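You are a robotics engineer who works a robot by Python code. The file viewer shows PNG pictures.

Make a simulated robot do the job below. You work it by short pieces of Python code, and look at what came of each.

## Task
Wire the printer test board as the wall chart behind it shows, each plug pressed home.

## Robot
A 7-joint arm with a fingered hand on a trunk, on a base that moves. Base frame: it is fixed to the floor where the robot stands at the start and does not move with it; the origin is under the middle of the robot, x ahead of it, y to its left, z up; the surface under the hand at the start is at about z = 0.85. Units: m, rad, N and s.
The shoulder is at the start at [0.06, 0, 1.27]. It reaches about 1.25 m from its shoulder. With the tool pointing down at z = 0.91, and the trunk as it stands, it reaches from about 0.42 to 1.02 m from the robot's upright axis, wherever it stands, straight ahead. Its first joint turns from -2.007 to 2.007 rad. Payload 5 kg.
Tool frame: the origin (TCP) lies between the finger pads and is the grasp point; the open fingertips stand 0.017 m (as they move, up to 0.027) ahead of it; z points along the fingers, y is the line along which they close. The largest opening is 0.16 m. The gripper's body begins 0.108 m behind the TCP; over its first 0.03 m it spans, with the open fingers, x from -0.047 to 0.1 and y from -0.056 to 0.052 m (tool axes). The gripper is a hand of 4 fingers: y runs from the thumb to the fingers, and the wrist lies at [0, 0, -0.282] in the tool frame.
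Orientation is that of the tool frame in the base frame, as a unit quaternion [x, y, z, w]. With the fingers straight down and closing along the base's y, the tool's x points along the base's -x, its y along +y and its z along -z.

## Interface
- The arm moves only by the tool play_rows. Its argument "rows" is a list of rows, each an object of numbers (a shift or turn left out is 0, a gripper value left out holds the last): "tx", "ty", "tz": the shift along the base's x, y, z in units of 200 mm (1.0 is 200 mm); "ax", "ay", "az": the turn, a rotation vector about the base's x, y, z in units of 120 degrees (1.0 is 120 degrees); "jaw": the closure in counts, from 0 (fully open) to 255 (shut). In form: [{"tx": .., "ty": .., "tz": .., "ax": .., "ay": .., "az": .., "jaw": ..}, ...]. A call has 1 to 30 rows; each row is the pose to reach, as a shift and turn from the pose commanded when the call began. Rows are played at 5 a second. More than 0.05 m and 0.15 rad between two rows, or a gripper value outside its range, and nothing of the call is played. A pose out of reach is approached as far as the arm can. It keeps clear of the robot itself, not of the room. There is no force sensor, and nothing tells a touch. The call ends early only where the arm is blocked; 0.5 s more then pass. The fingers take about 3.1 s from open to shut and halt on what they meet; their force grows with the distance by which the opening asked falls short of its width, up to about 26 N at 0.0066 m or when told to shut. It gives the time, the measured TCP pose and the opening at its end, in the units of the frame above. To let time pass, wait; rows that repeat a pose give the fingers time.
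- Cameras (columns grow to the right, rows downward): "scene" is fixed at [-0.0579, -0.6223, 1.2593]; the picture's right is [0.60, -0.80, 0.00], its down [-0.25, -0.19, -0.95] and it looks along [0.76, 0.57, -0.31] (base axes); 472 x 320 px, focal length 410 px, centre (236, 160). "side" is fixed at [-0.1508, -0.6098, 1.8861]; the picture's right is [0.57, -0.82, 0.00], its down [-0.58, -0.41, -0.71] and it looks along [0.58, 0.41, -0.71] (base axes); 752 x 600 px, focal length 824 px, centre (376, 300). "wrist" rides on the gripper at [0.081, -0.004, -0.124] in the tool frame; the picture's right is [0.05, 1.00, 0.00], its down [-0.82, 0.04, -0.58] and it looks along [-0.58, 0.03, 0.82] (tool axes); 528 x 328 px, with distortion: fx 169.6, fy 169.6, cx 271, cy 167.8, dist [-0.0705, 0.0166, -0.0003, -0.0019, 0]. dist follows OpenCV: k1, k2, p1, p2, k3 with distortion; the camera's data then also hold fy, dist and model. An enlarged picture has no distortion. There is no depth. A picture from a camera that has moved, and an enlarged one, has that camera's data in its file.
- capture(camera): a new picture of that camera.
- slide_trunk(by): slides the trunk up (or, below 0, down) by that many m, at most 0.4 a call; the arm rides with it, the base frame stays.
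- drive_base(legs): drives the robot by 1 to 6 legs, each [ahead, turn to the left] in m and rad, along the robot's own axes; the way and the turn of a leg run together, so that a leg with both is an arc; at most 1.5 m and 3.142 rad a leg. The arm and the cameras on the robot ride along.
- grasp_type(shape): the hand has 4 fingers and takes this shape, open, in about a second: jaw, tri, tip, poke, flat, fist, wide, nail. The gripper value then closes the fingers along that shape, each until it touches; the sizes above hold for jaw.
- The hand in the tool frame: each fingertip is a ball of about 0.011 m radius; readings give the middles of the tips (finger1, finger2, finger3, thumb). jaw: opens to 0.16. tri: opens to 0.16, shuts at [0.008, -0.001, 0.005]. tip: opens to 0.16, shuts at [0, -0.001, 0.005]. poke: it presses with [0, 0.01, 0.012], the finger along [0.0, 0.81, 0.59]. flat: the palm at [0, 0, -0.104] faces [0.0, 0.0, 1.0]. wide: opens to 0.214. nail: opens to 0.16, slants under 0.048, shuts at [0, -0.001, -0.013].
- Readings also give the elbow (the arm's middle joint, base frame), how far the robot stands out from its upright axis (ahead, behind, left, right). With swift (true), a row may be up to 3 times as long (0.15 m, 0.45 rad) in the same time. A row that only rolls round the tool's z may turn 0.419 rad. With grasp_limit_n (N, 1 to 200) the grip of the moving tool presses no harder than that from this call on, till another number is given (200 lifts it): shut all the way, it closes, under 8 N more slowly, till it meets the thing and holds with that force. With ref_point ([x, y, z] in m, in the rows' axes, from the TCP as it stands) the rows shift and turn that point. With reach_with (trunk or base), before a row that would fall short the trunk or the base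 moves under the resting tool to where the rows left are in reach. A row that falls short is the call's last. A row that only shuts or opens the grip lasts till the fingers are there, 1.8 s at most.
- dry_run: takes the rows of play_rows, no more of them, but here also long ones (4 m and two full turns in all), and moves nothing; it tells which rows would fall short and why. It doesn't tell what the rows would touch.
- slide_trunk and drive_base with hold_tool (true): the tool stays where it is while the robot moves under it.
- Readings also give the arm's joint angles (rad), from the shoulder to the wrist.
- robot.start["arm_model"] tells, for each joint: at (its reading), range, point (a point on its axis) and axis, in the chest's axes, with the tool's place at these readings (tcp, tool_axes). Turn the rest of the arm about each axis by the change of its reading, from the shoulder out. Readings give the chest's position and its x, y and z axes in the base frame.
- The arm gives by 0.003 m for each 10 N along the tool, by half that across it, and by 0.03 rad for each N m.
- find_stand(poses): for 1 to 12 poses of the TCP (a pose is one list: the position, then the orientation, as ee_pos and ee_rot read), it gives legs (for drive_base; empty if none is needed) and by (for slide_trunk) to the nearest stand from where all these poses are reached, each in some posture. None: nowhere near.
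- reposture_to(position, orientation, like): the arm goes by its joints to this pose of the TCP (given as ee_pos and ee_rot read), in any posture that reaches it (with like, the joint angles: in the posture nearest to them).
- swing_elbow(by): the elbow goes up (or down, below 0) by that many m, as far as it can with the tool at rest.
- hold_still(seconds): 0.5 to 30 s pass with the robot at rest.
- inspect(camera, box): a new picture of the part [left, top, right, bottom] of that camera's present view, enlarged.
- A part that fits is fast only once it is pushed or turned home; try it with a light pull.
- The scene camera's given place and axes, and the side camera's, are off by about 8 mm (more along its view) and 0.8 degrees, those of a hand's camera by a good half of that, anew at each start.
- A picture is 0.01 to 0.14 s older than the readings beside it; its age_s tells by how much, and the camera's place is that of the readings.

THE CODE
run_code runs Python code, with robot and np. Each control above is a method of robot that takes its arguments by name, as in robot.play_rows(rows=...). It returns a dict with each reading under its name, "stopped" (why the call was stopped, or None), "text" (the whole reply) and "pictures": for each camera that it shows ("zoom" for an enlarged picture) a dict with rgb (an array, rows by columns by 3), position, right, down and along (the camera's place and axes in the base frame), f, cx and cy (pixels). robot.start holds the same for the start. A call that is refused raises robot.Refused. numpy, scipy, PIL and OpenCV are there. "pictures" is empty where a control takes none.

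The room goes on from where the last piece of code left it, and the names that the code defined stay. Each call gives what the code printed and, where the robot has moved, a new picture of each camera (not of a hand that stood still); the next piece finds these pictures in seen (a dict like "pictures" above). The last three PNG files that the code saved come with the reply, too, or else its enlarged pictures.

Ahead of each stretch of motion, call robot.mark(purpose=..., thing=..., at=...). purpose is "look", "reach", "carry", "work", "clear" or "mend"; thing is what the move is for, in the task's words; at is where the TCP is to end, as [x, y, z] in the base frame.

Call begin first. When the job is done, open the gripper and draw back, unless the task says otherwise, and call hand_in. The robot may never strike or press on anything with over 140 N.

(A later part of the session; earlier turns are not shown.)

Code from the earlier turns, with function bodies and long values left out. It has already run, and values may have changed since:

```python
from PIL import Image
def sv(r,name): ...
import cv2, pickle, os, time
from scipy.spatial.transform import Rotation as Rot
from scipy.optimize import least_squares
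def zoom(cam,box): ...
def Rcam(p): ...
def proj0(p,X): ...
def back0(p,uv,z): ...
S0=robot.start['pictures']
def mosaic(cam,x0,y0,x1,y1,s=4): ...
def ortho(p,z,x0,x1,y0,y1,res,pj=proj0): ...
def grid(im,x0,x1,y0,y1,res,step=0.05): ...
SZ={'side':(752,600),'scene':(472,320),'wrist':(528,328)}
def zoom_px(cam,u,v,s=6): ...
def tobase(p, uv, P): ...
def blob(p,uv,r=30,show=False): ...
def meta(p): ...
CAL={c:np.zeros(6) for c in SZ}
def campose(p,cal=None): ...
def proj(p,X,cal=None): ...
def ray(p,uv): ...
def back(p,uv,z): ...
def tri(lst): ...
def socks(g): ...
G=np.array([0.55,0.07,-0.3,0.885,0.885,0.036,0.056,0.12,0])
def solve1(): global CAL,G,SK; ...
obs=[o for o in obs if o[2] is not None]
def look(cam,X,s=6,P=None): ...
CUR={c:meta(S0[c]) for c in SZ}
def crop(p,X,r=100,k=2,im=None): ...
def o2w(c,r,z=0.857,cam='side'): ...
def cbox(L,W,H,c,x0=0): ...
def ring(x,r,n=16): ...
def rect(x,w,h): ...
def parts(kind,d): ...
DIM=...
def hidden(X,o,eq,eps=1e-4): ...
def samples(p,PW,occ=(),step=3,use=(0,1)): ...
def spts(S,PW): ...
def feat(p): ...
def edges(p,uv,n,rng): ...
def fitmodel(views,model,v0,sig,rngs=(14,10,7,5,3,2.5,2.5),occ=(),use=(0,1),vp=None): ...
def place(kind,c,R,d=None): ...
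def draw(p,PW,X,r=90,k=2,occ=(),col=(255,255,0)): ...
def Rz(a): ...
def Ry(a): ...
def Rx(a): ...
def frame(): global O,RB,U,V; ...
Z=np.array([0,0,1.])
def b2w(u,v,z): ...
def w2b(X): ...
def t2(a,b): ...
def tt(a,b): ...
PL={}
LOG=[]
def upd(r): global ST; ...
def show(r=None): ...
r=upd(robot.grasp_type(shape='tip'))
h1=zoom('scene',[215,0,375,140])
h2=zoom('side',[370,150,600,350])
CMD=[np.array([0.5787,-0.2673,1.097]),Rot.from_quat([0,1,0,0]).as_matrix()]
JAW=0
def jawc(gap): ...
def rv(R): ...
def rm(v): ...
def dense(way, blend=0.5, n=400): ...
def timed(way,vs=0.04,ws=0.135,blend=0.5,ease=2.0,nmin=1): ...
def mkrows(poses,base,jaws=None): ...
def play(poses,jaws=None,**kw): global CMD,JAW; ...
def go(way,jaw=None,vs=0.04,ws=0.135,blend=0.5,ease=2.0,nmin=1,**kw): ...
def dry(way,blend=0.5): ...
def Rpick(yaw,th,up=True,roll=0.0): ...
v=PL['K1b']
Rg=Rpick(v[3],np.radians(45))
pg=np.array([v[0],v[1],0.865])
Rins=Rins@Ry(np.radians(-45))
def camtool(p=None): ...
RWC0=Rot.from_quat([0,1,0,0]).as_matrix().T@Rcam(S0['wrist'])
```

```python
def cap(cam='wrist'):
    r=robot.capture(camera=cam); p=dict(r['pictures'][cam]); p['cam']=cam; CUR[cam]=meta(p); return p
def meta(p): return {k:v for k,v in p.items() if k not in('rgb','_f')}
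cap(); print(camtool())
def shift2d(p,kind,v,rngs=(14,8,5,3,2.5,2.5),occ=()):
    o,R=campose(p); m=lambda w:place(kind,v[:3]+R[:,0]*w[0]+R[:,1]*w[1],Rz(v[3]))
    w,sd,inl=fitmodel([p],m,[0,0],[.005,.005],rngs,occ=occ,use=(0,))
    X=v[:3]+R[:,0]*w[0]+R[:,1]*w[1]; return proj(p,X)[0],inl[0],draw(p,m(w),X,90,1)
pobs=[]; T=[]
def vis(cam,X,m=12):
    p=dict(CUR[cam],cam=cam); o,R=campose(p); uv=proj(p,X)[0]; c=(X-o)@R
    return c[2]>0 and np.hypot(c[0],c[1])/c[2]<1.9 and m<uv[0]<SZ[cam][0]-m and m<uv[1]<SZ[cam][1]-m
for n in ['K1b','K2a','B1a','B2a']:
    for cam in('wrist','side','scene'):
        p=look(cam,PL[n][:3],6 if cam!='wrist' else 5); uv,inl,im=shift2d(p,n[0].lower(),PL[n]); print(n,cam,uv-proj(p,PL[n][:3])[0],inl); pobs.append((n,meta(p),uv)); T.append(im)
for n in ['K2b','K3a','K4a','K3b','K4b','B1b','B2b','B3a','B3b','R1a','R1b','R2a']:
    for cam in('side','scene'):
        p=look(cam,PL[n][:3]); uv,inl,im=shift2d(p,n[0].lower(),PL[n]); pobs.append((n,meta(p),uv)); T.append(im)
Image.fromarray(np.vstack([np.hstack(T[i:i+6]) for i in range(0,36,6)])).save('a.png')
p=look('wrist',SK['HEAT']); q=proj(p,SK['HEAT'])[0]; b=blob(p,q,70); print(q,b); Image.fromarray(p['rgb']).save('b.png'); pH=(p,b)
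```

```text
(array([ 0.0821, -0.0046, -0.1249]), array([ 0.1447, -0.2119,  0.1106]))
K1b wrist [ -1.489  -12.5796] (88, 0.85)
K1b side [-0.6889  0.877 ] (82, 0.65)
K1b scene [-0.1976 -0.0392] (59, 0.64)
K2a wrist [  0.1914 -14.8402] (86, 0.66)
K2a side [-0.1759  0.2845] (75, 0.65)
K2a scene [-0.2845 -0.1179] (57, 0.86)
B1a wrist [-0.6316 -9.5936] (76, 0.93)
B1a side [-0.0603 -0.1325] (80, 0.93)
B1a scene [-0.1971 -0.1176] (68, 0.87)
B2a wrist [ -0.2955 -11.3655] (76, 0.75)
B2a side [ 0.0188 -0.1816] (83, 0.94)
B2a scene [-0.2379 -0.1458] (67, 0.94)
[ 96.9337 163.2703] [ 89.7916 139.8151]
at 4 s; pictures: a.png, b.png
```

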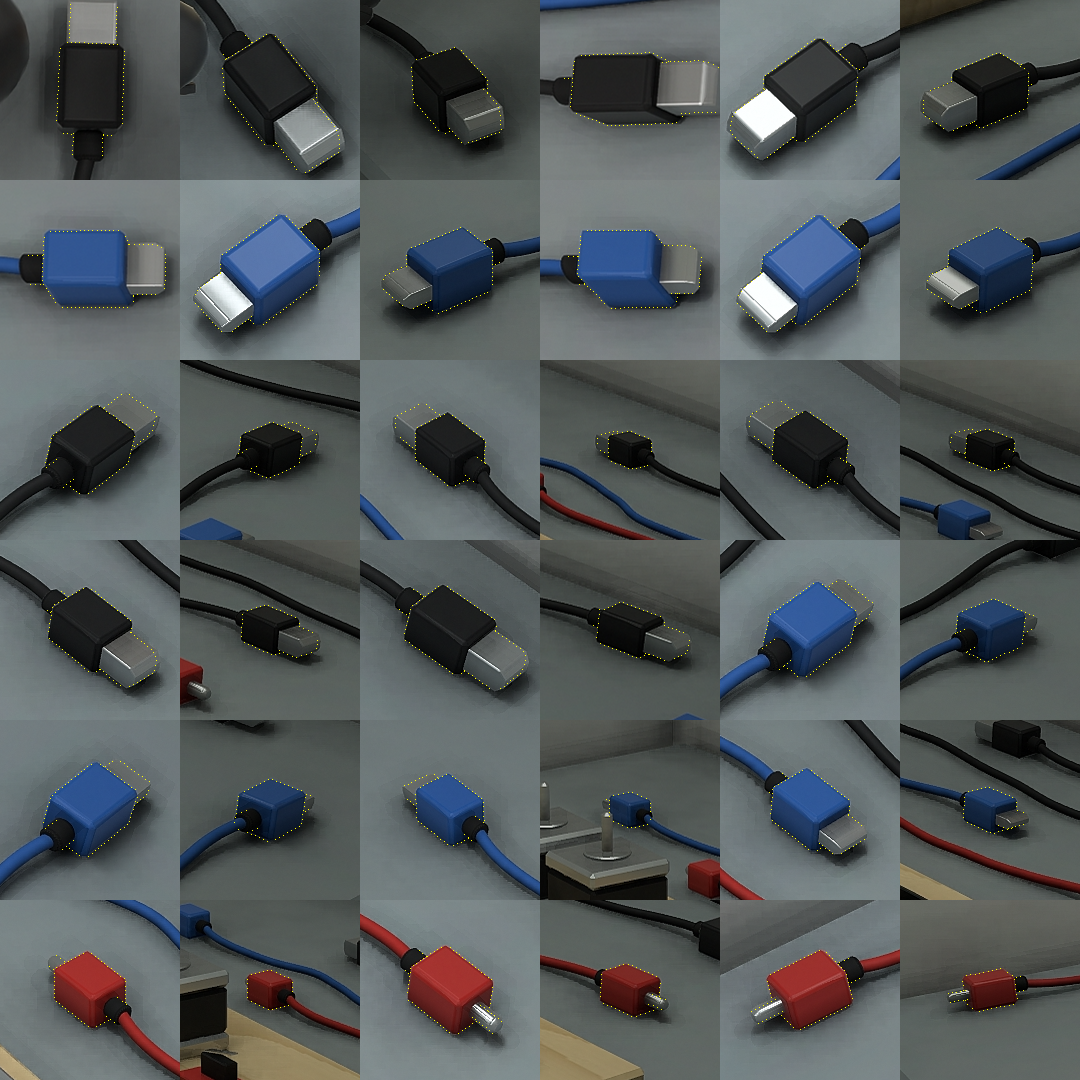

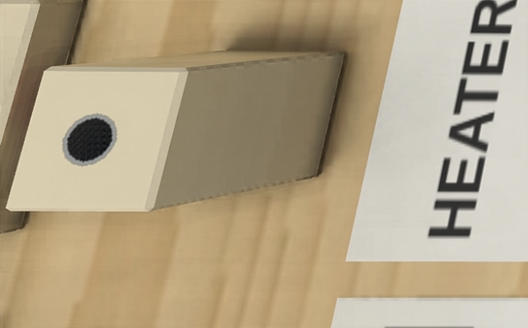

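```python
obs.append(('HEAT',meta(pH[0]),pH[1]))
ZP=0.856; WP={}
def wkey(p): return tuple(np.round(p['position'],5))
def campose(p,cal=None,wp=None):
    c=(cal or CAL)[p['cam']]; R=Rcam(p)
    if p['cam']=='wrist': c=c+(WP if wp is None else wp).get(wkey(p),0)
    return p['position']+R@c[:3], R@Rot.from_rotvec(c[3:]).as_matrix()
def solve2(sp=0.0003,sr=0.001,verbose=True):
    global G,CAL,SK,ZP,WP,COV
    keys=sorted({wkey(p) for _,p,_ in obs+pobs if p['cam']=='wrist'}); pn=sorted({n for n,_,_ in pobs})
    groups={}
    for lst,sg in((obs,0.3),(pobs,0.6)):
        for n,p,uv in lst:
            k=(p['cam'],wkey(p) if p['cam']=='wrist' else 0)
            groups.setdefault(k,(p,[]))[1].append((n,(uv[0]-p['cx'])/p['f'],(uv[1]-p['cy'])/p['f'],p['f']/sg/(1.5 if p['cam']=='wrist' else 1)))
    GG=[(p,Rcam(p),[l[0] for l in L],np.array([l[1:] for l in L])) for p,L in groups.values()]
    def unp(v):
        g=v[:9].copy(); cal={c:v[9+6*i:15+6*i] for i,c in enumerate(SZ)}; zp=v[27]; k=28
        wp={kk:v[k+6*i:k+6*i+6] for i,kk in enumerate(keys)}; k+=6*len(keys)
        pp={n:np.r_[v[k+2*i:k+2*i+2],zp] for i,n in enumerate(pn)}; return g,cal,zp,wp,pp
    def f(v):
        g,cal,zp,wp,pp=unp(v); S=socks(g); S.update(pp); r=[]
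        for p,R0,ns,A in GG:
            c=cal[p['cam']]+(wp[wkey(p)] if p['cam']=='wrist' else 0); o=p['position']+R0@c[:3]; R=R0@rm(c[3:])
            q=(np.array([S[n] for n in ns])-o)@R; e=((q[:,:2]/q[:,2:]-A[:,:2])*A[:,2:]).ravel(); r.append(np.sign(e)*2*np.sqrt(np.log1p((e/2)**2)))
        for c in SZ:
            k=0.55 if c=='wrist' else 1
            r.append(cal[c][:3]/(np.array([.005,.005,.008])*k)); r.append(cal[c][3:]/(0.009*k))
        for kk in keys: r.append(wp[kk]/np.array([sp]*3+[sr]*3))
        r.append([(g[3]-g[4])/1e-4,g[8]/3e-4]); return np.concatenate(r)
    v0=np.r_[G,np.concatenate([CAL[c] for c in SZ]),ZP,np.concatenate([WP.get(k,np.zeros(6)) for k in keys]),np.concatenate([PL[n][:2] for n in pn])]
    s=least_squares(f,v0,x_scale=0.003); G,CAL,ZP,WP,pp=unp(s.x); SK=socks(G); frame()
    for n in pn: PL[n][:3]=pp[n]
    COV=np.linalg.inv(s.jac.T@s.jac); sd=np.sqrt(np.diag(COV))
    if verbose:
        print('cost',2*s.cost,len(s.fun)-len(v0),'G',G,np.degrees(G[2]),'ZP',ZP); print('sd',sd[:9],sd[27],'wrist sd',sd[21:27]); print(CAL); print('WP',np.array(list(WP.values()))*1e3)
    return s
s=solve2(); print(PL['K1b'])
```

```text
cost 27.03889224127567 126 G [ 0.5569  0.063  -0.3139  0.8869  0.8869  0.0361  0.0562  0.1176  0.0001] -17.987609158382238 ZP 0.8573034272183511
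sd [0.0025 0.0026 0.0031 0.0032 0.0032 0.0002 0.0004 0.0008 0.0002] 0.00334512025791211 wrist sd [0.0015 0.0013 0.0026 0.0015 0.0018 0.0029]
{'side': array([-0.0054, -0.0049,  0.0071,  0.    ,  0.0104,  0.0026]), 'scene': array([ 0.    ,  0.0095, -0.007 , -0.0167, -0.0003, -0.0101]), 'wrist': array([-0.0022,  0.0028, -0.0038,  0.0002,  0.0024, -0.0074])}
WP [[ 0.0764  0.0455 -0.1308  0.3686  0.1479 -0.5202]
 [-0.103  -0.0125  0.1132 -0.3603 -0.0499  0.2198]]
[ 0.3463 -0.1819  0.8573 -1.9131]
at 4 s; pictures: none, as the robot has not moved
```

```python
TWC=np.array([0.0821,-0.0049,-0.1246])
def toolpose(p=None):
    p=p or CUR['wrist']; R=Rcam(p)@RWC0.T; return p['position']-R@TWC,R
def sphere_outline(p,c,r,n=60):
    o,_=campose(p); d=c-o; D=np.linalg.norm(d); d/=D; e1=np.cross(d,Z); e1/=np.linalg.norm(e1); e2=np.cross(d,e1)
    a=np.arange(n)*2*np.pi/n; return c-d*r*r/D+r*np.sqrt(1-r*r/D/D)*(np.outer(np.cos(a),e1)+np.outer(np.sin(a),e2))
def bright(im,g=0.6): return (255*(im/255.)**g).astype(np.uint8)
def tipviews(idx=(1,3,0)):
    Rt=Rot.from_quat(ST['ee_rot']).as_matrix(); pt=(np.array(ST['ee_pos'])+CMD[0])/2; rows=[]
    for i in idx:
        c=pt+CMD[1]@np.array(ST['fingertips'][i]); row=[]
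        for cam in('side','scene','wrist'):
            p=look(cam,c,6 if cam!='wrist' else 4); q=crop(p,c,90,2); im=bright(q['rgb'])
            for u in proj(q,sphere_outline(q,c,0.011)): cv2.circle(im,(int(u[0]),int(u[1])),1,(255,255,0),-1)
            row.append(im)
        rows.append(np.hstack(row))
    return np.vstack(rows)
Image.fromarray(tipviews()).save('a.png')
```

```text
at 4 s; pictures: a.png
```

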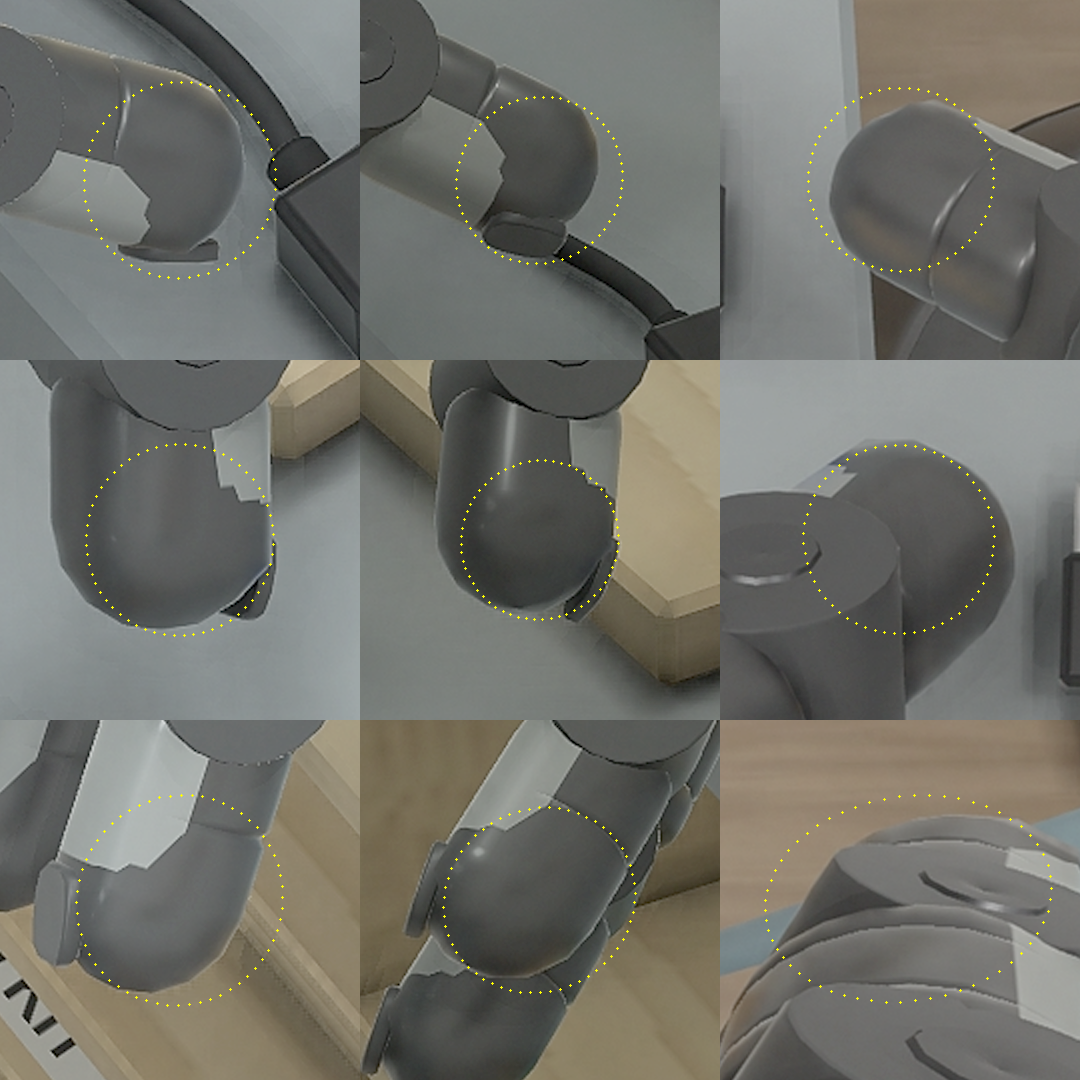

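```python
def fitball(p,c,r,arc,d0=(0,0),rngs=(6,4,3,2.5)):
    o,R=campose(p); dist=(c-o)@R[:,2]; w=np.array(d0,float)*dist/p['f']
    for rng in rngs:
        X=lambda w:sphere_outline(p,c+R[:,0]*w[0]+R[:,1]*w[1],r,120)
        uv=proj(p,X(w)); cc=uv.mean(0); n=uv-cc; n/=np.linalg.norm(n,axis=1)[:,None]
        ang=np.degrees(np.arctan2(n[:,1],n[:,0])); ok=((ang-arc[0])%360)<(arc[1]-arc[0])
        d,wt=edges(p,uv[ok],n[ok],rng); tg=uv[ok]+n[ok]*d[:,None]
        s=least_squares(lambda w:((proj(p,X(w))[ok]-tg)*n[ok]).sum(1)*wt,w,x_scale=1e-3,loss='cauchy',f_scale=0.7); w=s.x
    cw=c+R[:,0]*w[0]+R[:,1]*w[1]; return cw,np.sqrt(np.mean(s.fun**2))
spec={1:[('side',(152,165),(-70,50)),('scene',(160,150),(-80,50)),('wrist',(197,190),(115,290))],3:[('side',(160,160),(60,175)),('scene',(165,163),(70,175)),('wrist',(187,188),(-100,35))],0:[('side',(160,178),(20,130)),('scene',(152,173),(30,170))]}
pt,Rt=toolpose(); print(pt,CMD[0],ST['ee_pos'])
BV={}
for i,L in spec.items():
    c=pt+Rt@np.array(ST['fingertips'][i])
    for cam,ce,arc in L: BV[i,cam]=look(cam,c,6 if cam!='wrist' else 4)
    for r in ((0.0098,0.0102,0.0106,0.011) if i!=3 else (0.0116,0.012,0.0124,0.0128)):
        out=[fitball(BV[i,cam],c,r,arc,(np.array(ce)-180)/2) for cam,ce,arc in L]
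        X,e=tri([(BV[i,cam],proj(BV[i,cam],o[0])[0]) for (cam,_,_),o in zip(L,out)])
        print(i,r,[round(o[1],2) for o in out],np.round(e,4),'world d',X-c,'tool',Rt.T@(X-pt))
```

```text
[ 0.3459 -0.1793  0.9051] [ 0.3455 -0.18    0.905 ] [0.3464, -0.1795, 0.9045]
1 0.0098 [np.float64(0.87), np.float64(0.62), np.float64(0.7)] [0.0003 0.0002 0.0002] world d [-0.0004  0.0022  0.0017] tool [-0.0001  0.0258  0.0038]
1 0.0102 [np.float64(0.66), np.float64(0.43), np.float64(0.85)] [0.0002 0.0001 0.0001] world d [-0.0006  0.0024  0.0019] tool [-0.      0.0261  0.0035]
1 0.0106 [np.float64(0.52), np.float64(0.36), np.float64(0.68)] [0.0002 0.0001 0.0002] world d [-0.0011  0.0026  0.002 ] tool [-0.      0.0266  0.0034]
1 0.011 [np.float64(0.47), np.float64(0.52), np.float64(0.91)] [0.0003 0.0001 0.0002] world d [-0.0014  0.003   0.0018] tool [-0.0003  0.027   0.0033]
3 0.0116 [np.float64(0.72), np.float64(0.4), np.float64(0.85)] [0.0001 0.0001 0.0001] world d [-0.0013  0.0021  0.0015] tool [ 0.0004 -0.0256  0.0017]
3 0.012 [np.float64(0.48), np.float64(0.54), np.float64(0.79)] [0.0001 0.0001 0.0001] world d [-0.0009  0.0021  0.0018] tool [ 0.0004 -0.026   0.0014]
3 0.0124 [np.float64(0.31), np.float64(0.72), np.float64(0.85)] [0.0001 0.0001 0.0001] world d [-0.0004  0.0021  0.002 ] tool [ 0.0005 -0.0264  0.0012]
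3 0.0128 [np.float64(0.35), np.float64(0.91), np.float64(1.05)] [0.0002 0.0001 0.0001] world d [-0.      0.0022  0.0022] tool [ 0.0005 -0.0268  0.0009]
0 0.0098 [np.float64(0.28), np.float64(0.64)] [0.0002 0.0002] world d [-0.0019  0.0023  0.001 ] tool [ 0.0301  0.1245 -0.0147]
0 0.0102 [np.float64(0.39), np.float64(0.61)] [0.0004 0.0004] world d [-0.0013  0.0028  0.0008] tool [ 0.0295  0.1241 -0.015 ]
0 0.0106 [np.float64(0.64), np.float64(0.44)] [0.0004 0.0004] world d [-0.0011  0.003   0.0012] tool [ 0.0296  0.124  -0.0155]
0 0.011 [np.float64(0.77), np.float64(0.5)] [0.0003 0.0003] world d [-0.0009  0.003   0.0017] tool [ 0.0299  0.1238 -0.0159]
at 4 s; pictures: 203_zoom.png, 204_zoom.png, 205_zoom.png
```

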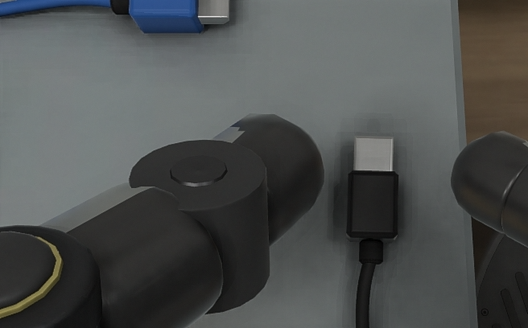

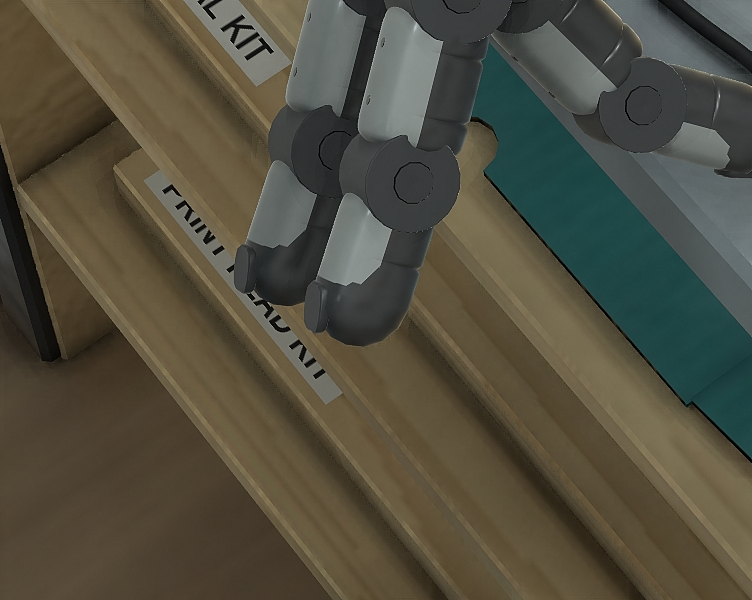

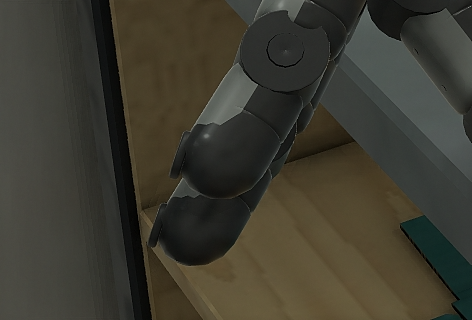

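```python
KP={}; kobs=[]
for i,L in spec.items():
    c=pt+Rt@np.array(ST['fingertips'][i]); KP['tip%d'%i]=(c,0.0005)
    for cam,ce,arc in L:
        cw,_=fitball(BV[i,cam],c,0.0122 if i==3 else 0.0103,arc,(np.array(ce)-180)/2); kobs.append(('tip%d'%i,meta(BV[i,cam]),proj(BV[i,cam],cw)[0]))
def solve2(sp=0.0003,sr=0.001,verbose=True):
    global G,CAL,SK,ZP,WP,COV
    keys=sorted({wkey(p) for _,p,_ in obs+pobs+kobs if p['cam']=='wrist'}); pn=sorted({n for n,_,_ in pobs}); kn=sorted(KP)
    groups={}
    for lst,sg in((obs,0.25),(pobs,0.5),(kobs,0.8)):
        for n,p,uv in lst:
            k=(p['cam'],wkey(p) if p['cam']=='wrist' else 0)
            groups.setdefault(k,(p,[]))[1].append((n,(uv[0]-p['cx'])/p['f'],(uv[1]-p['cy'])/p['f'],p['f']/sg/(1.5 if p['cam']=='wrist' else 1)))
    GG=[(p,Rcam(p),[l[0] for l in L],np.array([l[1:] for l in L])) for p,L in groups.values()]
    def unp(v):
        g=v[:9].copy(); cal={c:v[9+6*i:15+6*i] for i,c in enumerate(SZ)}; zp=v[27]; k=28
        wp={kk:v[k+6*i:k+6*i+6] for i,kk in enumerate(keys)}; k+=6*len(keys)
        pp={n:np.r_[v[k+2*i:k+2*i+2],zp] for i,n in enumerate(pn)}; k+=2*len(pn)
        kp={n:v[k+3*i:k+3*i+3] for i,n in enumerate(kn)}; return g,cal,zp,wp,pp,kp
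    def f(v):
        g,cal,zp,wp,pp,kp=unp(v); S=socks(g); S.update(pp); S.update({n:KP[n][0]+kp[n] for n in kn}); r=[]
        for p,R0,ns,A in GG:
            c=cal[p['cam']]+(wp[wkey(p)] if p['cam']=='wrist' else 0); o=p['position']+R0@c[:3]; R=R0@rm(c[3:])
            q=(np.array([S[n] for n in ns])-o)@R; e=((q[:,:2]/q[:,2:]-A[:,:2])*A[:,2:]).ravel(); r.append(np.sign(e)*2*np.sqrt(np.log1p((e/2)**2)))
        for c in SZ:
            k=0.55 if c=='wrist' else 1
            r.append(cal[c][:3]/(np.array([.005,.005,.008])*k)); r.append(cal[c][3:]/(0.009*k))
        for kk in keys: r.append(wp[kk]/np.array([sp]*3+[sr]*3))
        for n in kn: r.append(kp[n]/KP[n][1])
        r.append([(g[3]-g[4])/1e-4,g[8]/3e-4]); return np.concatenate(r)
    v0=np.r_[G,np.concatenate([CAL[c] for c in SZ]),ZP,np.concatenate([WP.get(k,np.zeros(6)) for k in keys]),np.concatenate([PL[n][:2] for n in pn]),np.zeros(3*len(kn))]
    s=least_squares(f,v0,x_scale=0.003,max_nfev=40); G,CAL,ZP,WP,pp,kp=unp(s.x); SK=socks(G); frame()
    for n in pn: PL[n][:3]=pp[n]
    COV=np.linalg.inv(s.jac.T@s.jac); sd=np.sqrt(np.diag(COV))
    if verbose:
        print('cost',2*s.cost,len(s.fun)-len(v0),'G',G,np.degrees(G[2]),'ZP',ZP); print('sd',sd[:9],sd[27],'wrist sd',sd[21:27]); print(CAL); print('WP',(np.array(list(WP.values()))*1e3).round(2)); print({n:(kp[n]*1e3).round(1) for n in kn})
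    return s
s=solve2(); print(PL['K1b'])
def fitlying(kind,v,cams=('side','scene','wrist'),zsig=0.0003,occ=(),rngs=(10,7,5,3,2.5,2.5),full=False):
    vs=[look(c,v[:3],6 if c!='wrist' else 4) for c in cams]
    m=lambda w:place(kind,w[:3],Rz(w[3])@Ry(w[4])@Rx(w[5]))
    v6=np.r_[v,0,0][:6]; t=0.3 if full else 0.004
    w,sd,inl=fitmodel(vs,m,v6,[.004,.004,zsig,.15,t,t],rngs,occ=occ,use=(0,))
    print(w[:3],np.degrees(w[3:]).round(1),w2b(w[:3]),inl)
    return w,np.hstack([draw(p,m(w),w[:3],90,2) for p in vs])
w,im=fitlying('k',PL['K1b']); Image.fromarray(im).save('a.png')
# hand joints for a clearance model
hs=zoom('side',[200,330,400,530]); hc=zoom('scene',[70,120,220,280]); Image.fromarray(hs['rgb']).save('b.png'); Image.fromarray(cv2.resize(bright(hc['rgb']),None,fx=2,fy=2)).save('c.png')
```

```text
cost 43.34528012758592 142 G [ 0.5567  0.06   -0.3132  0.8853  0.8853  0.036   0.056   0.1171  0.0001] -17.942185032922097 ZP 0.8558523751781955
sd [0.0008 0.0008 0.0017 0.0004 0.0004 0.0001 0.0001 0.0002 0.0001] 0.0004034507828798601 wrist sd [0.0004 0.0005 0.0005 0.0014 0.0012 0.0017]
{'side': array([-0.0029, -0.0025,  0.0121, -0.    ,  0.0099,  0.002 ]), 'scene': array([ 0.0022,  0.0117, -0.0047, -0.0168, -0.0009, -0.0104]), 'wrist': array([-0.0039,  0.0013, -0.0015,  0.0002,  0.0029, -0.008 ])}
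WP [[ 0.14  0.02 -0.18  0.54  0.26 -0.46]
 [-0.19 -0.01  0.17 -0.53 -0.15  0.13]]
{'tip0': array([-0.2, -0. , -0.4]), 'tip1': array([0.2, 0.3, 0.2]), 'tip3': array([ 0.1, -0. ,  0.2])}
[ 0.3471 -0.184   0.8559 -1.9131]
[ 0.3472 -0.1841  0.8558] [-109.9   -0.     0.1] [-0.1242 -0.2968  0.8558] [(82, 0.46), (60, 0.67), (60, 0.9)]
at 4 s; pictures: a.png, b.png, c.png
```

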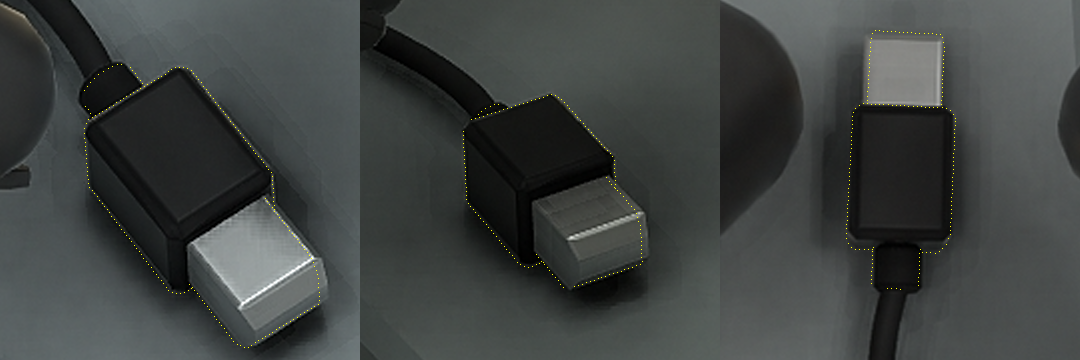

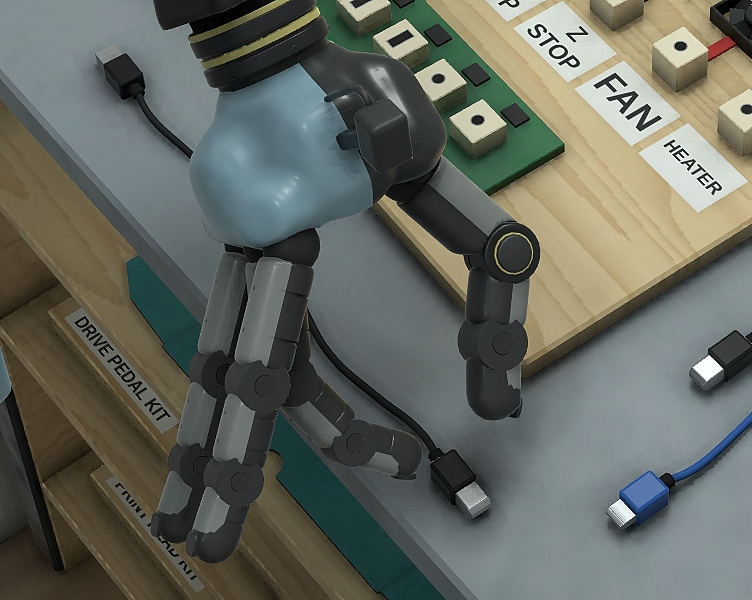

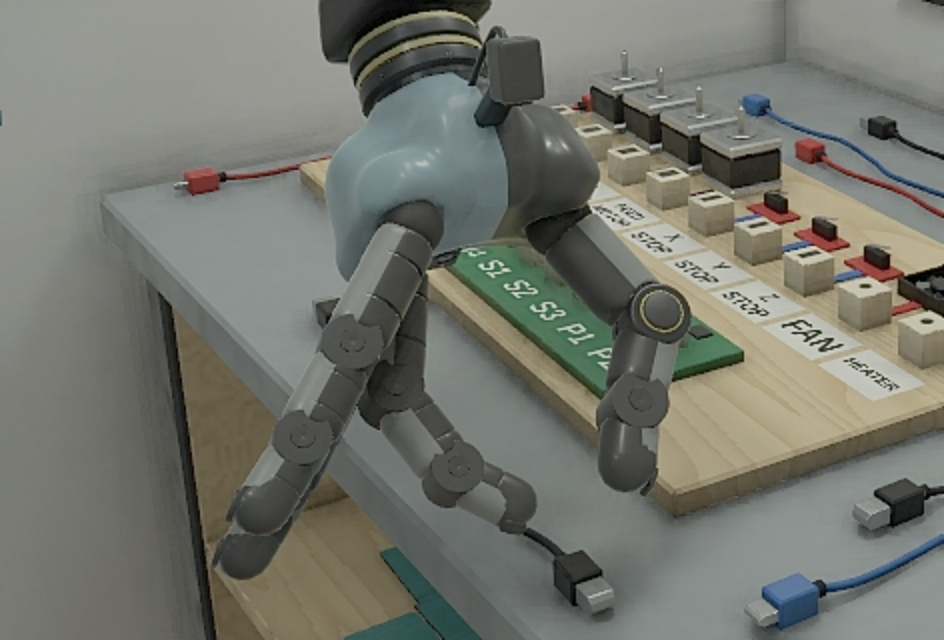

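```python
pt,Rt=toolpose()
for n,a,b in(('thumbPIP',(511,252),(659,312)),('thumbDIP',(498,343),(639,399)),('f2DIP',(356,443),(456,466)),('f1PIP',(264,386),(352,343)),('f1DIP',(243,480),(303,437)),('f1base',(290,247),(412,222)),('thbase',(412,190),(557,225)),('cam',(382,135),(515,70))):
    X,e=tri([(hs,a),(hc,np.array(b)/2)]); print(n,Rt.T@(X-pt),np.round(e,4))
o,d=ray(hc,(396/2,386/2)); ol=Rt.T@(o-pt); dl=Rt.T@d; print('f2PIP',ol+dl*(0.012-ol[0])/dl[0])
v=PL['K1b']; vs=[look(c,v[:3]) for c in('side','scene','wrist')]
m=lambda v:place('k',v[:3],Rz(v[3])@Ry(v[4])@Rx(v[5]),v[6:])
w,sd,inl=fitmodel(vs,m,np.r_[v,0,0,DIM['k']],[.002]*3+[.1,.01,.01]+[.001]*6+[.0003]*3,rngs=(6,4,3,2.5,2.5,2))
print(w[:3],np.degrees(w[3:6]),w[6:]*1e3,inl)
Image.fromarray(np.hstack([bright(draw(p,m(w),w[:3],110,2)) for p in vs])).save('a.png')
# socket sizes
def sockmodel(n,hw,hl,W,L):
    c=SK[n]; return [np.array([c+U*a*hl/2+V*b*hw/2+Z*k*1e-5 for a in(-1,1) for b in(-1,1) for k in (0,1)])]
T=[]
for n in('FM','XS','FAN'):
    p=look('side',SK[n]); c=w2b(SK[n]); xs=np.arange(0.02,-0.02,-0.0001)
    X=np.array([[SK[n]+U*a+V*b for b in xs] for a in xs]).reshape(-1,3); uv=(proj(p,X)-0.5).reshape(400,400,2).astype(np.float32)
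    T.append(cv2.remap(p['rgb'],uv[...,0],uv[...,1],cv2.INTER_CUBIC))
Image.fromarray(np.hstack(T)).save('b.png')
```

```text
thumbPIP [ 0.0128 -0.0607 -0.0535] [0.0001 0.0001]
thumbDIP [ 0.0114 -0.0375 -0.0186] [0.0007 0.0007]
f2DIP [ 0.011   0.0442 -0.0122] [0.0005 0.0005]
f1PIP [ 0.04    0.0766 -0.0623] [0.0001 0.0001]
f1DIP [ 0.0397  0.103  -0.0311] [0.0006 0.0006]
f1base [ 0.0341  0.038  -0.1092] [0.0005 0.0005]
thbase [ 0.016  -0.0289 -0.1022] [0.0001 0.0001]
cam [ 0.0883 -0.0042 -0.1422] [0.0003 0.0003]
f2PIP [ 0.012   0.0578 -0.0502]
[ 0.3472 -0.1841  0.856 ] [-108.4057    0.3218    0.2608] [19.9839 14.6978 13.375  12.3211 11.486   8.1867  1.9628  0.1867  1.258 ] [(128, 0.77), (92, 0.88), (155, 0.81)]
at 4 s; pictures: a.png, b.png
```

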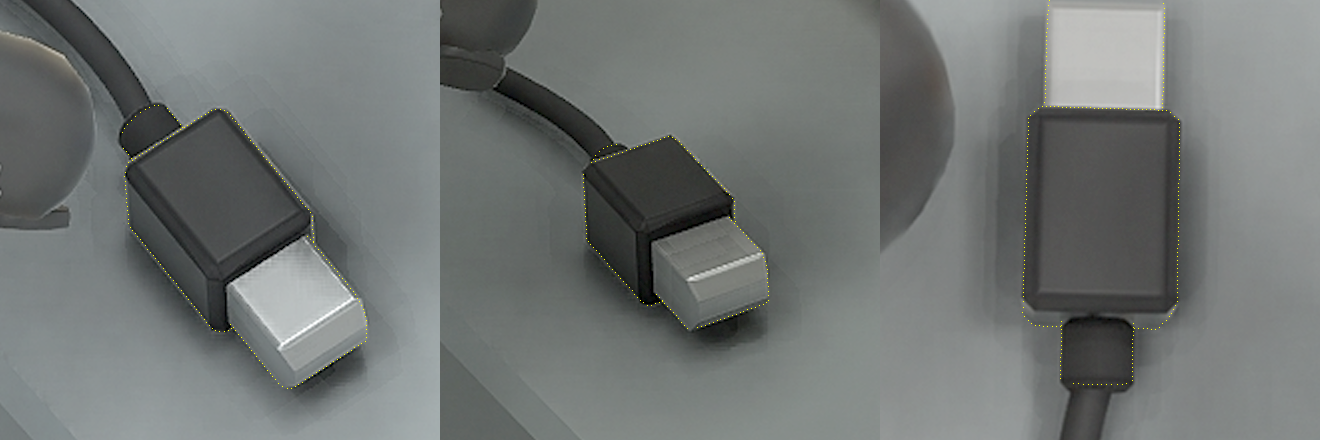

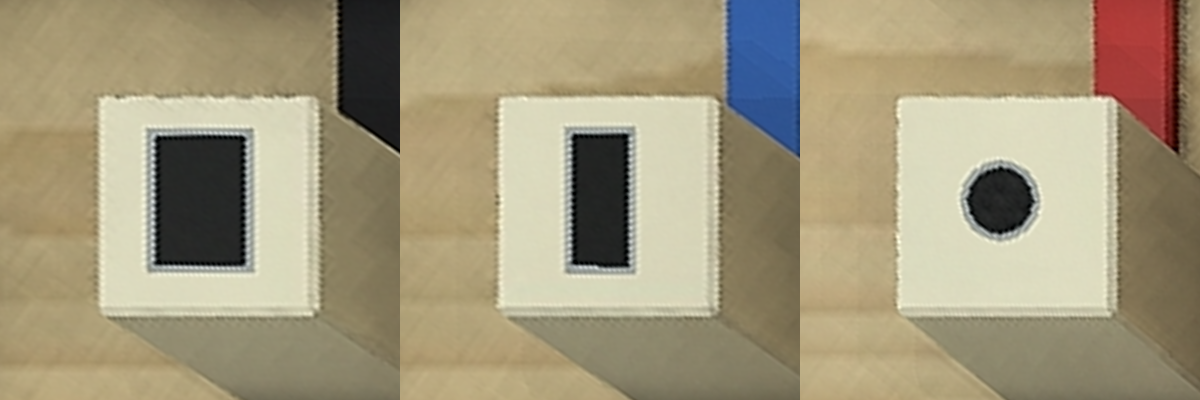

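```python
DIM['k']=np.array([20,14.8,13.7,12.1,11.8,8.1,2,.2,1.3])*1e-3
PL['K1b']=w[:4].copy(); ZT=0.8492; RHO=np.radians(2.8); PIN=np.array([0,-0.0002,0.005])
def grasp_pose(v,th,up=True,back_=0.002,h=0.0122,skew=0.0,zs=None):
    a=np.array([np.cos(v[3]),np.sin(v[3]),0]); R=Rpick(v[3]+skew,np.radians(th),up)@Rx(-RHO)
    c=np.array([v[0],v[1],(ZT if zs is None else zs)+h])-a*back_; return c-R@PIN,R
def tips(p=None,R=None):
    if p is None: p,R=toolpose()
    return np.array([p+R@np.array(t) for t in ST['fingertips']])
_play=play
def play(poses,jaws=None,**kw):
    r=_play(poses,jaws,**kw); cap(); LOG[-1]['wr']=CUR['wrist']; return r
def err():
    p,R=toolpose(); print(' cam-derived - cmd (mm, board axes)',((p-CMD[0])@RB*1e3).round(2),'deg',np.degrees(rv(R@CMD[1].T)@RB).round(2),' ee-cmd',((np.array(ST['ee_pos'])-CMD[0])@RB*1e3).round(2),np.degrees(rv(Rot.from_quat(ST['ee_rot']).as_matrix()@CMD[1].T)@RB).round(2))
def views(X,r=110,k=1.6,name='a.png',PW=None,ws=4,g=0.75):
    T=[]
    for c in('side','scene','wrist'):
        p=look(c,X,6 if c!='wrist' else ws)
        T.append(bright(crop(p,X,r,k)['rgb'] if PW is None else draw(p,PW,X,r,k),g))
    Image.fromarray(np.hstack(T)).save(name)
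pg,Rg=grasp_pose(PL['K1b'],45); print(pg)
robot.mark(purpose='reach',thing='black lead, first plug',at=pg.tolist())
go([(pg+Z*0.015,Rg),(pg,Rg)],vs=0.015,ease=2); show(); err(); print(tips())
views(PL['K1b'][:3],130,1.6)
```

```text
[ 0.349  -0.1789  0.8649]
t 5.6 stop None pos [0.3496, -0.1798, 0.8688] rot [-0.528, 0.756, -0.213, -0.322] gap 0.0313
 tips [[0.0305, 0.1219, -0.0129], [0.0001, 0.0247, 0.0063], [-0.0297, 0.1225, -0.013], [0.0007, -0.0274, 0.0038]]
 q [0.089, 0.956, 0.105, 2.428, -1.454, 0.82, -1.248] elbow [0.4913, -0.0359, 1.5217]
 cam-derived - cmd (mm, board axes) [ 1.21 -0.09  2.84] deg [-0.35 -0.7  -0.17]  ee-cmd [ 0.87 -0.7   3.86] [-0.43 -0.93 -0.17]
[[ 0.2323 -0.1482  0.9012]
 [ 0.3253 -0.1749  0.864 ]
 [ 0.2458 -0.108   0.8585]
 [ 0.3746 -0.1919  0.865 ]]
at 6 s; pictures: scene, wrist, side, a.png
```

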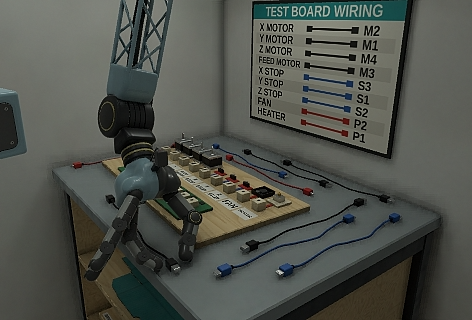

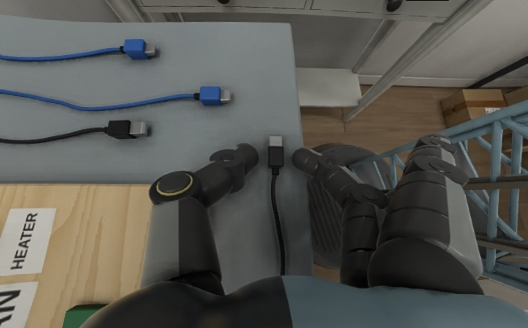

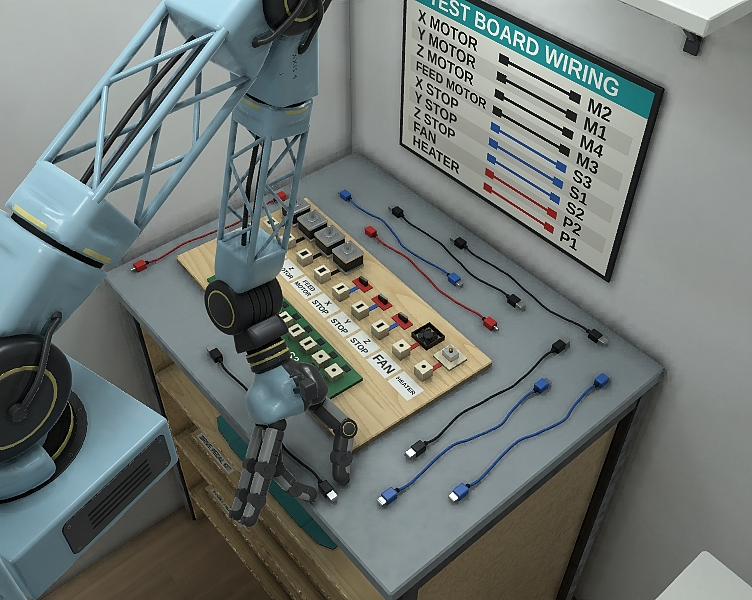

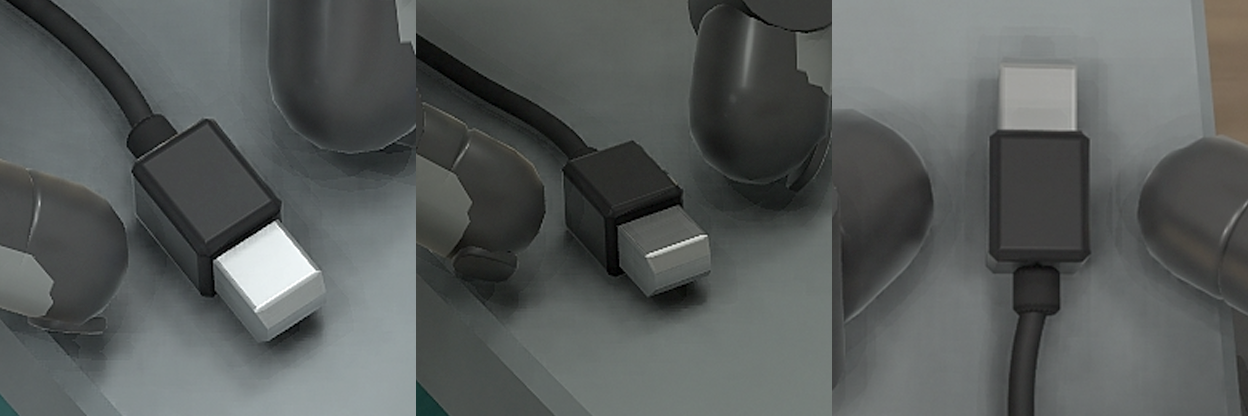

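```python
tp=tips(); T=[]; NV={}
for i in(3,1):
    row=[]
    for c in('side','scene'):
        q=crop(look(c,tp[i]),tp[i]-Z*0.004,80,3.5); NV[i,c]=q; im=bright(q['rgb'],0.5)
        for u in proj(q,sphere_outline(q,tp[i],0.0122 if i==3 else 0.0103)): cv2.circle(im,(int(u[0]),int(u[1])),1,(255,255,0),-1)
        u=proj(q,np.r_[tp[i][:2],ZT])[0]; cv2.drawMarker(im,(int(u[0]),int(u[1])),(255,0,0),0,10)
        row.append(im)
    T.append(np.hstack(row))
Image.fromarray(np.vstack(T)).save('a.png')
```

```text
at 6 s; pictures: a.png
```

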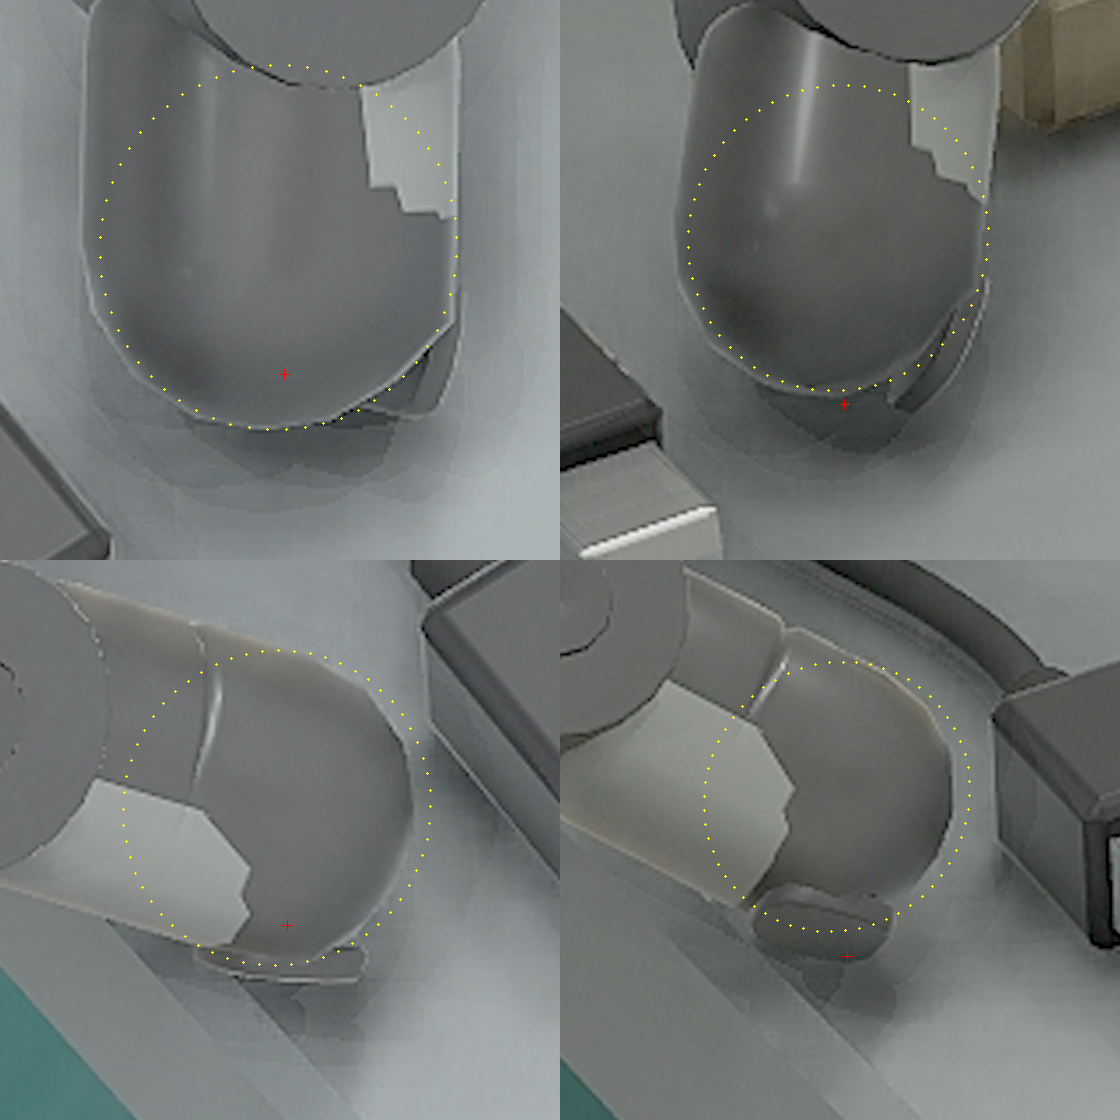

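```python
robot.mark(purpose='reach',thing='black lead, first plug',at=(pg+Z*0.002).tolist())
p1=pg+Z*0.002
play([(p1,Rg)]*2,[jawc(0.022),255]); show(); err(); print(tips())
views(PL['K1b'][:3],130,1.6)
```

```text
t 6.9 stop None pos [0.3509, -0.1797, 0.8673] rot [-0.532, 0.755, -0.209, -0.322] gap 0.0207
 tips [[0.0304, 0.1069, -0.0008], [-0.0003, 0.012, 0.0018], [-0.0299, 0.1073, -0.0008], [-0.0008, -0.0198, 0.0017]]
 q [0.093, 0.955, 0.106, 2.428, -1.454, 0.815, -1.26] elbow [0.4894, -0.0336, 1.5265]
 cam-derived - cmd (mm, board axes) [ 0.66  2.04 -0.41] deg [ 0.06 -0.32  0.13]  ee-cmd [ 2.07 -0.2   0.36] [-0.1  -0.43  0.09]
[[ 0.2434 -0.16    0.8917]
 [ 0.3386 -0.174   0.8654]
 [ 0.2566 -0.1194  0.8491]
 [ 0.3685 -0.1846  0.8642]]
at 7 s; pictures: scene, wrist, side, a.png
```

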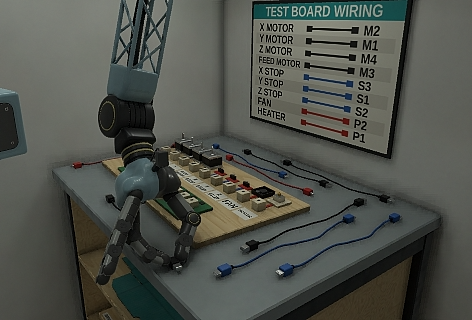

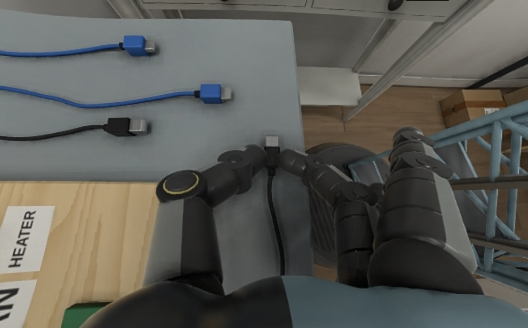

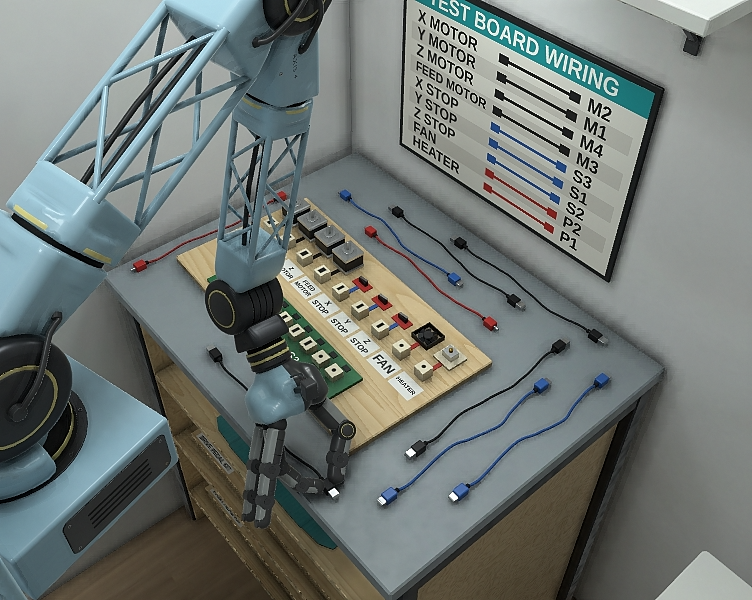

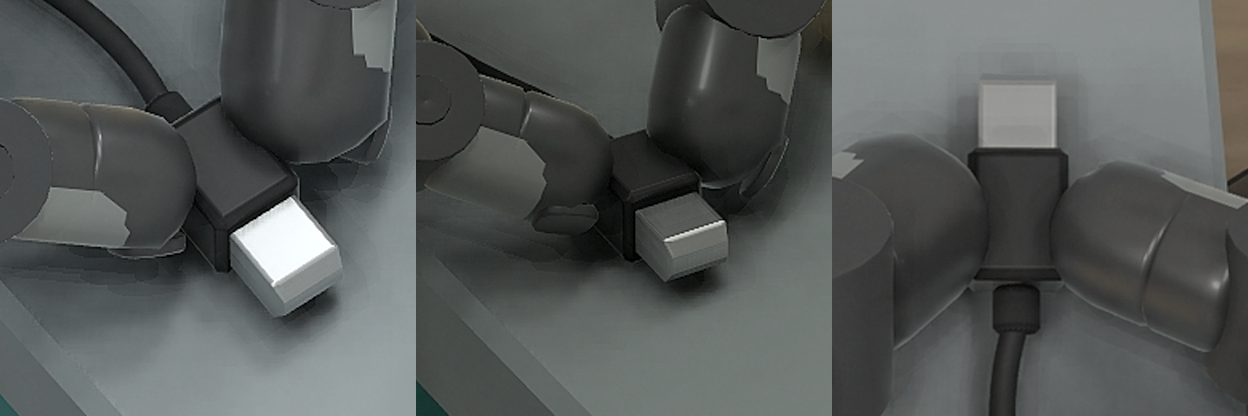

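```python
def handspheres(p,R,ft=None):
    ft=np.array(ST['fingertips'] if ft is None else ft); S=[]
    def seg(a,b,r,n=4):
        for t in np.linspace(0,1,n): S.append((p+R@(a+(b-a)*t),r))
    f2,th=ft[1],ft[3]
    d=f2+[0,0.0205,-0.017]; pp=np.array([0,0.045+0.5*f2[1],-0.05]); seg(f2,d,0.0107,5); S.append((p+R@d,0.016)); seg(d,pp,0.012); S.append((p+R@pp,0.017)); seg(pp,np.array([0,0.035,-0.11]),0.012,5)
    d=th+[0,-0.0125,-0.0215]; pp=np.array([0,-0.048+0.46*th[1],-0.053]); seg(th,d,0.0126,5); S.append((p+R@d,0.018)); seg(d,pp,0.0135); S.append((p+R@pp,0.02)); seg(pp,np.array([0,-0.029,-0.102]),0.0135,5)
    for t in(ft[0],ft[2]): seg(t,np.array([t[0],0.035,-0.11]),0.013,11)
    return S
def fitheld(kind,c,Rp,cams=('side','scene','wrist'),sig=(.003,.003,.003,.12,.12,.12),rngs=(12,8,5,3,2.5,2.5),name='a.png',use=(0,1),extra=(),r=110,k=1.8):
    occ=handspheres(*CMD)+list(extra); vs=[look(cm,c,6 if cm!='wrist' else 4) for cm in cams]
    m=lambda w:place(kind,c+w[:3],Rp@rm(w[3:]))
    w,sd,inl=fitmodel(vs,m,np.zeros(6),sig,rngs,occ=occ,use=use)
    c2,R2=c+w[:3],Rp@rm(w[3:]); print('shift',(w[:3]@RB*1e3).round(1),'rot',np.degrees(w[3:]).round(1),'sd',(sd[:3]*1e3).round(2),np.degrees(sd[3:]).round(1),inl)
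    Image.fromarray(np.hstack([bright(draw(p,m(w),c2,r,k,occ),0.75) for p in vs])).save(name); return c2,R2
c,Rp=fitheld('k',PL['K1b'][:3]+[0.003,0.002,0.002],Rz(PL['K1b'][3]))
def intool(c,Rp): return CMD[1].T@(c-CMD[0]),CMD[1].T@Rp
HELD=intool(c,Rp); print(c,Rot.from_matrix(Rp).as_euler('ZYX',degrees=True),HELD)
print('tips in plug frame',[(Rp.T@(t-c)*1e3).round(1) for t in tips(*CMD)])
print(ST['text'])
```

```text
shift [ 1.7 -0.9 -2.7] rot [ 3.6 -2.4  1.4] sd [0.11 0.08 0.16] [1.  0.6 0.5] [(80, 0.71), (63, 0.59), (85, 0.56)]
[ 0.3515 -0.1835  0.8552] [-107.1217   -2.4792    3.528 ] (array([-0.0058, -0.0044,  0.0106]), array([[ 0.7369,  0.0258,  0.6756],
       [-0.0554, -0.9936,  0.0983],
       [ 0.6738, -0.1098, -0.7307]]))
tips in plug frame [array([  12.8, -108.4,   43.7]), array([ -2.8, -15.1,  11.7]), array([ -31.6, -110.3,    3. ]), array([-1.5, 16.4,  8.3])]
clock: 6.9
ee_pos: [0.3509, -0.1797, 0.8673]
ee_rot: [-0.532, 0.755, -0.209, -0.322]
finger_gap: 0.0207
shape: tip
fingertips: [[0.0304, 0.1069, -0.0008], [-0.0003, 0.012, 0.0018], [-0.0299, 0.1073, -0.0008], [-0.0008, -0.0198, 0.0017]]
joint angles: [0.093, 0.955, 0.106, 2.428, -1.454, 0.815, -1.26]
elbow: [0.4894, -0.0336, 1.5265]
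joints allow a turn about the tool's z of: [6.283, -1.745]
trunk travel left (down, up): [-0.625, 0.365]
robot x, y, heading: [0.0005, -0.0035, 0.001]
stands out: [0.566, 0.31, 0.35, 0.35]
chest position: [-0.0012, 0.0001, 1.2683]
chest axes: [[1.0, 0.0001, 0.0], [-0.0001, 1.0, -0.0001], [0.0, 0.0001, 1.0]]
at 7 s; pictures: a.png
```

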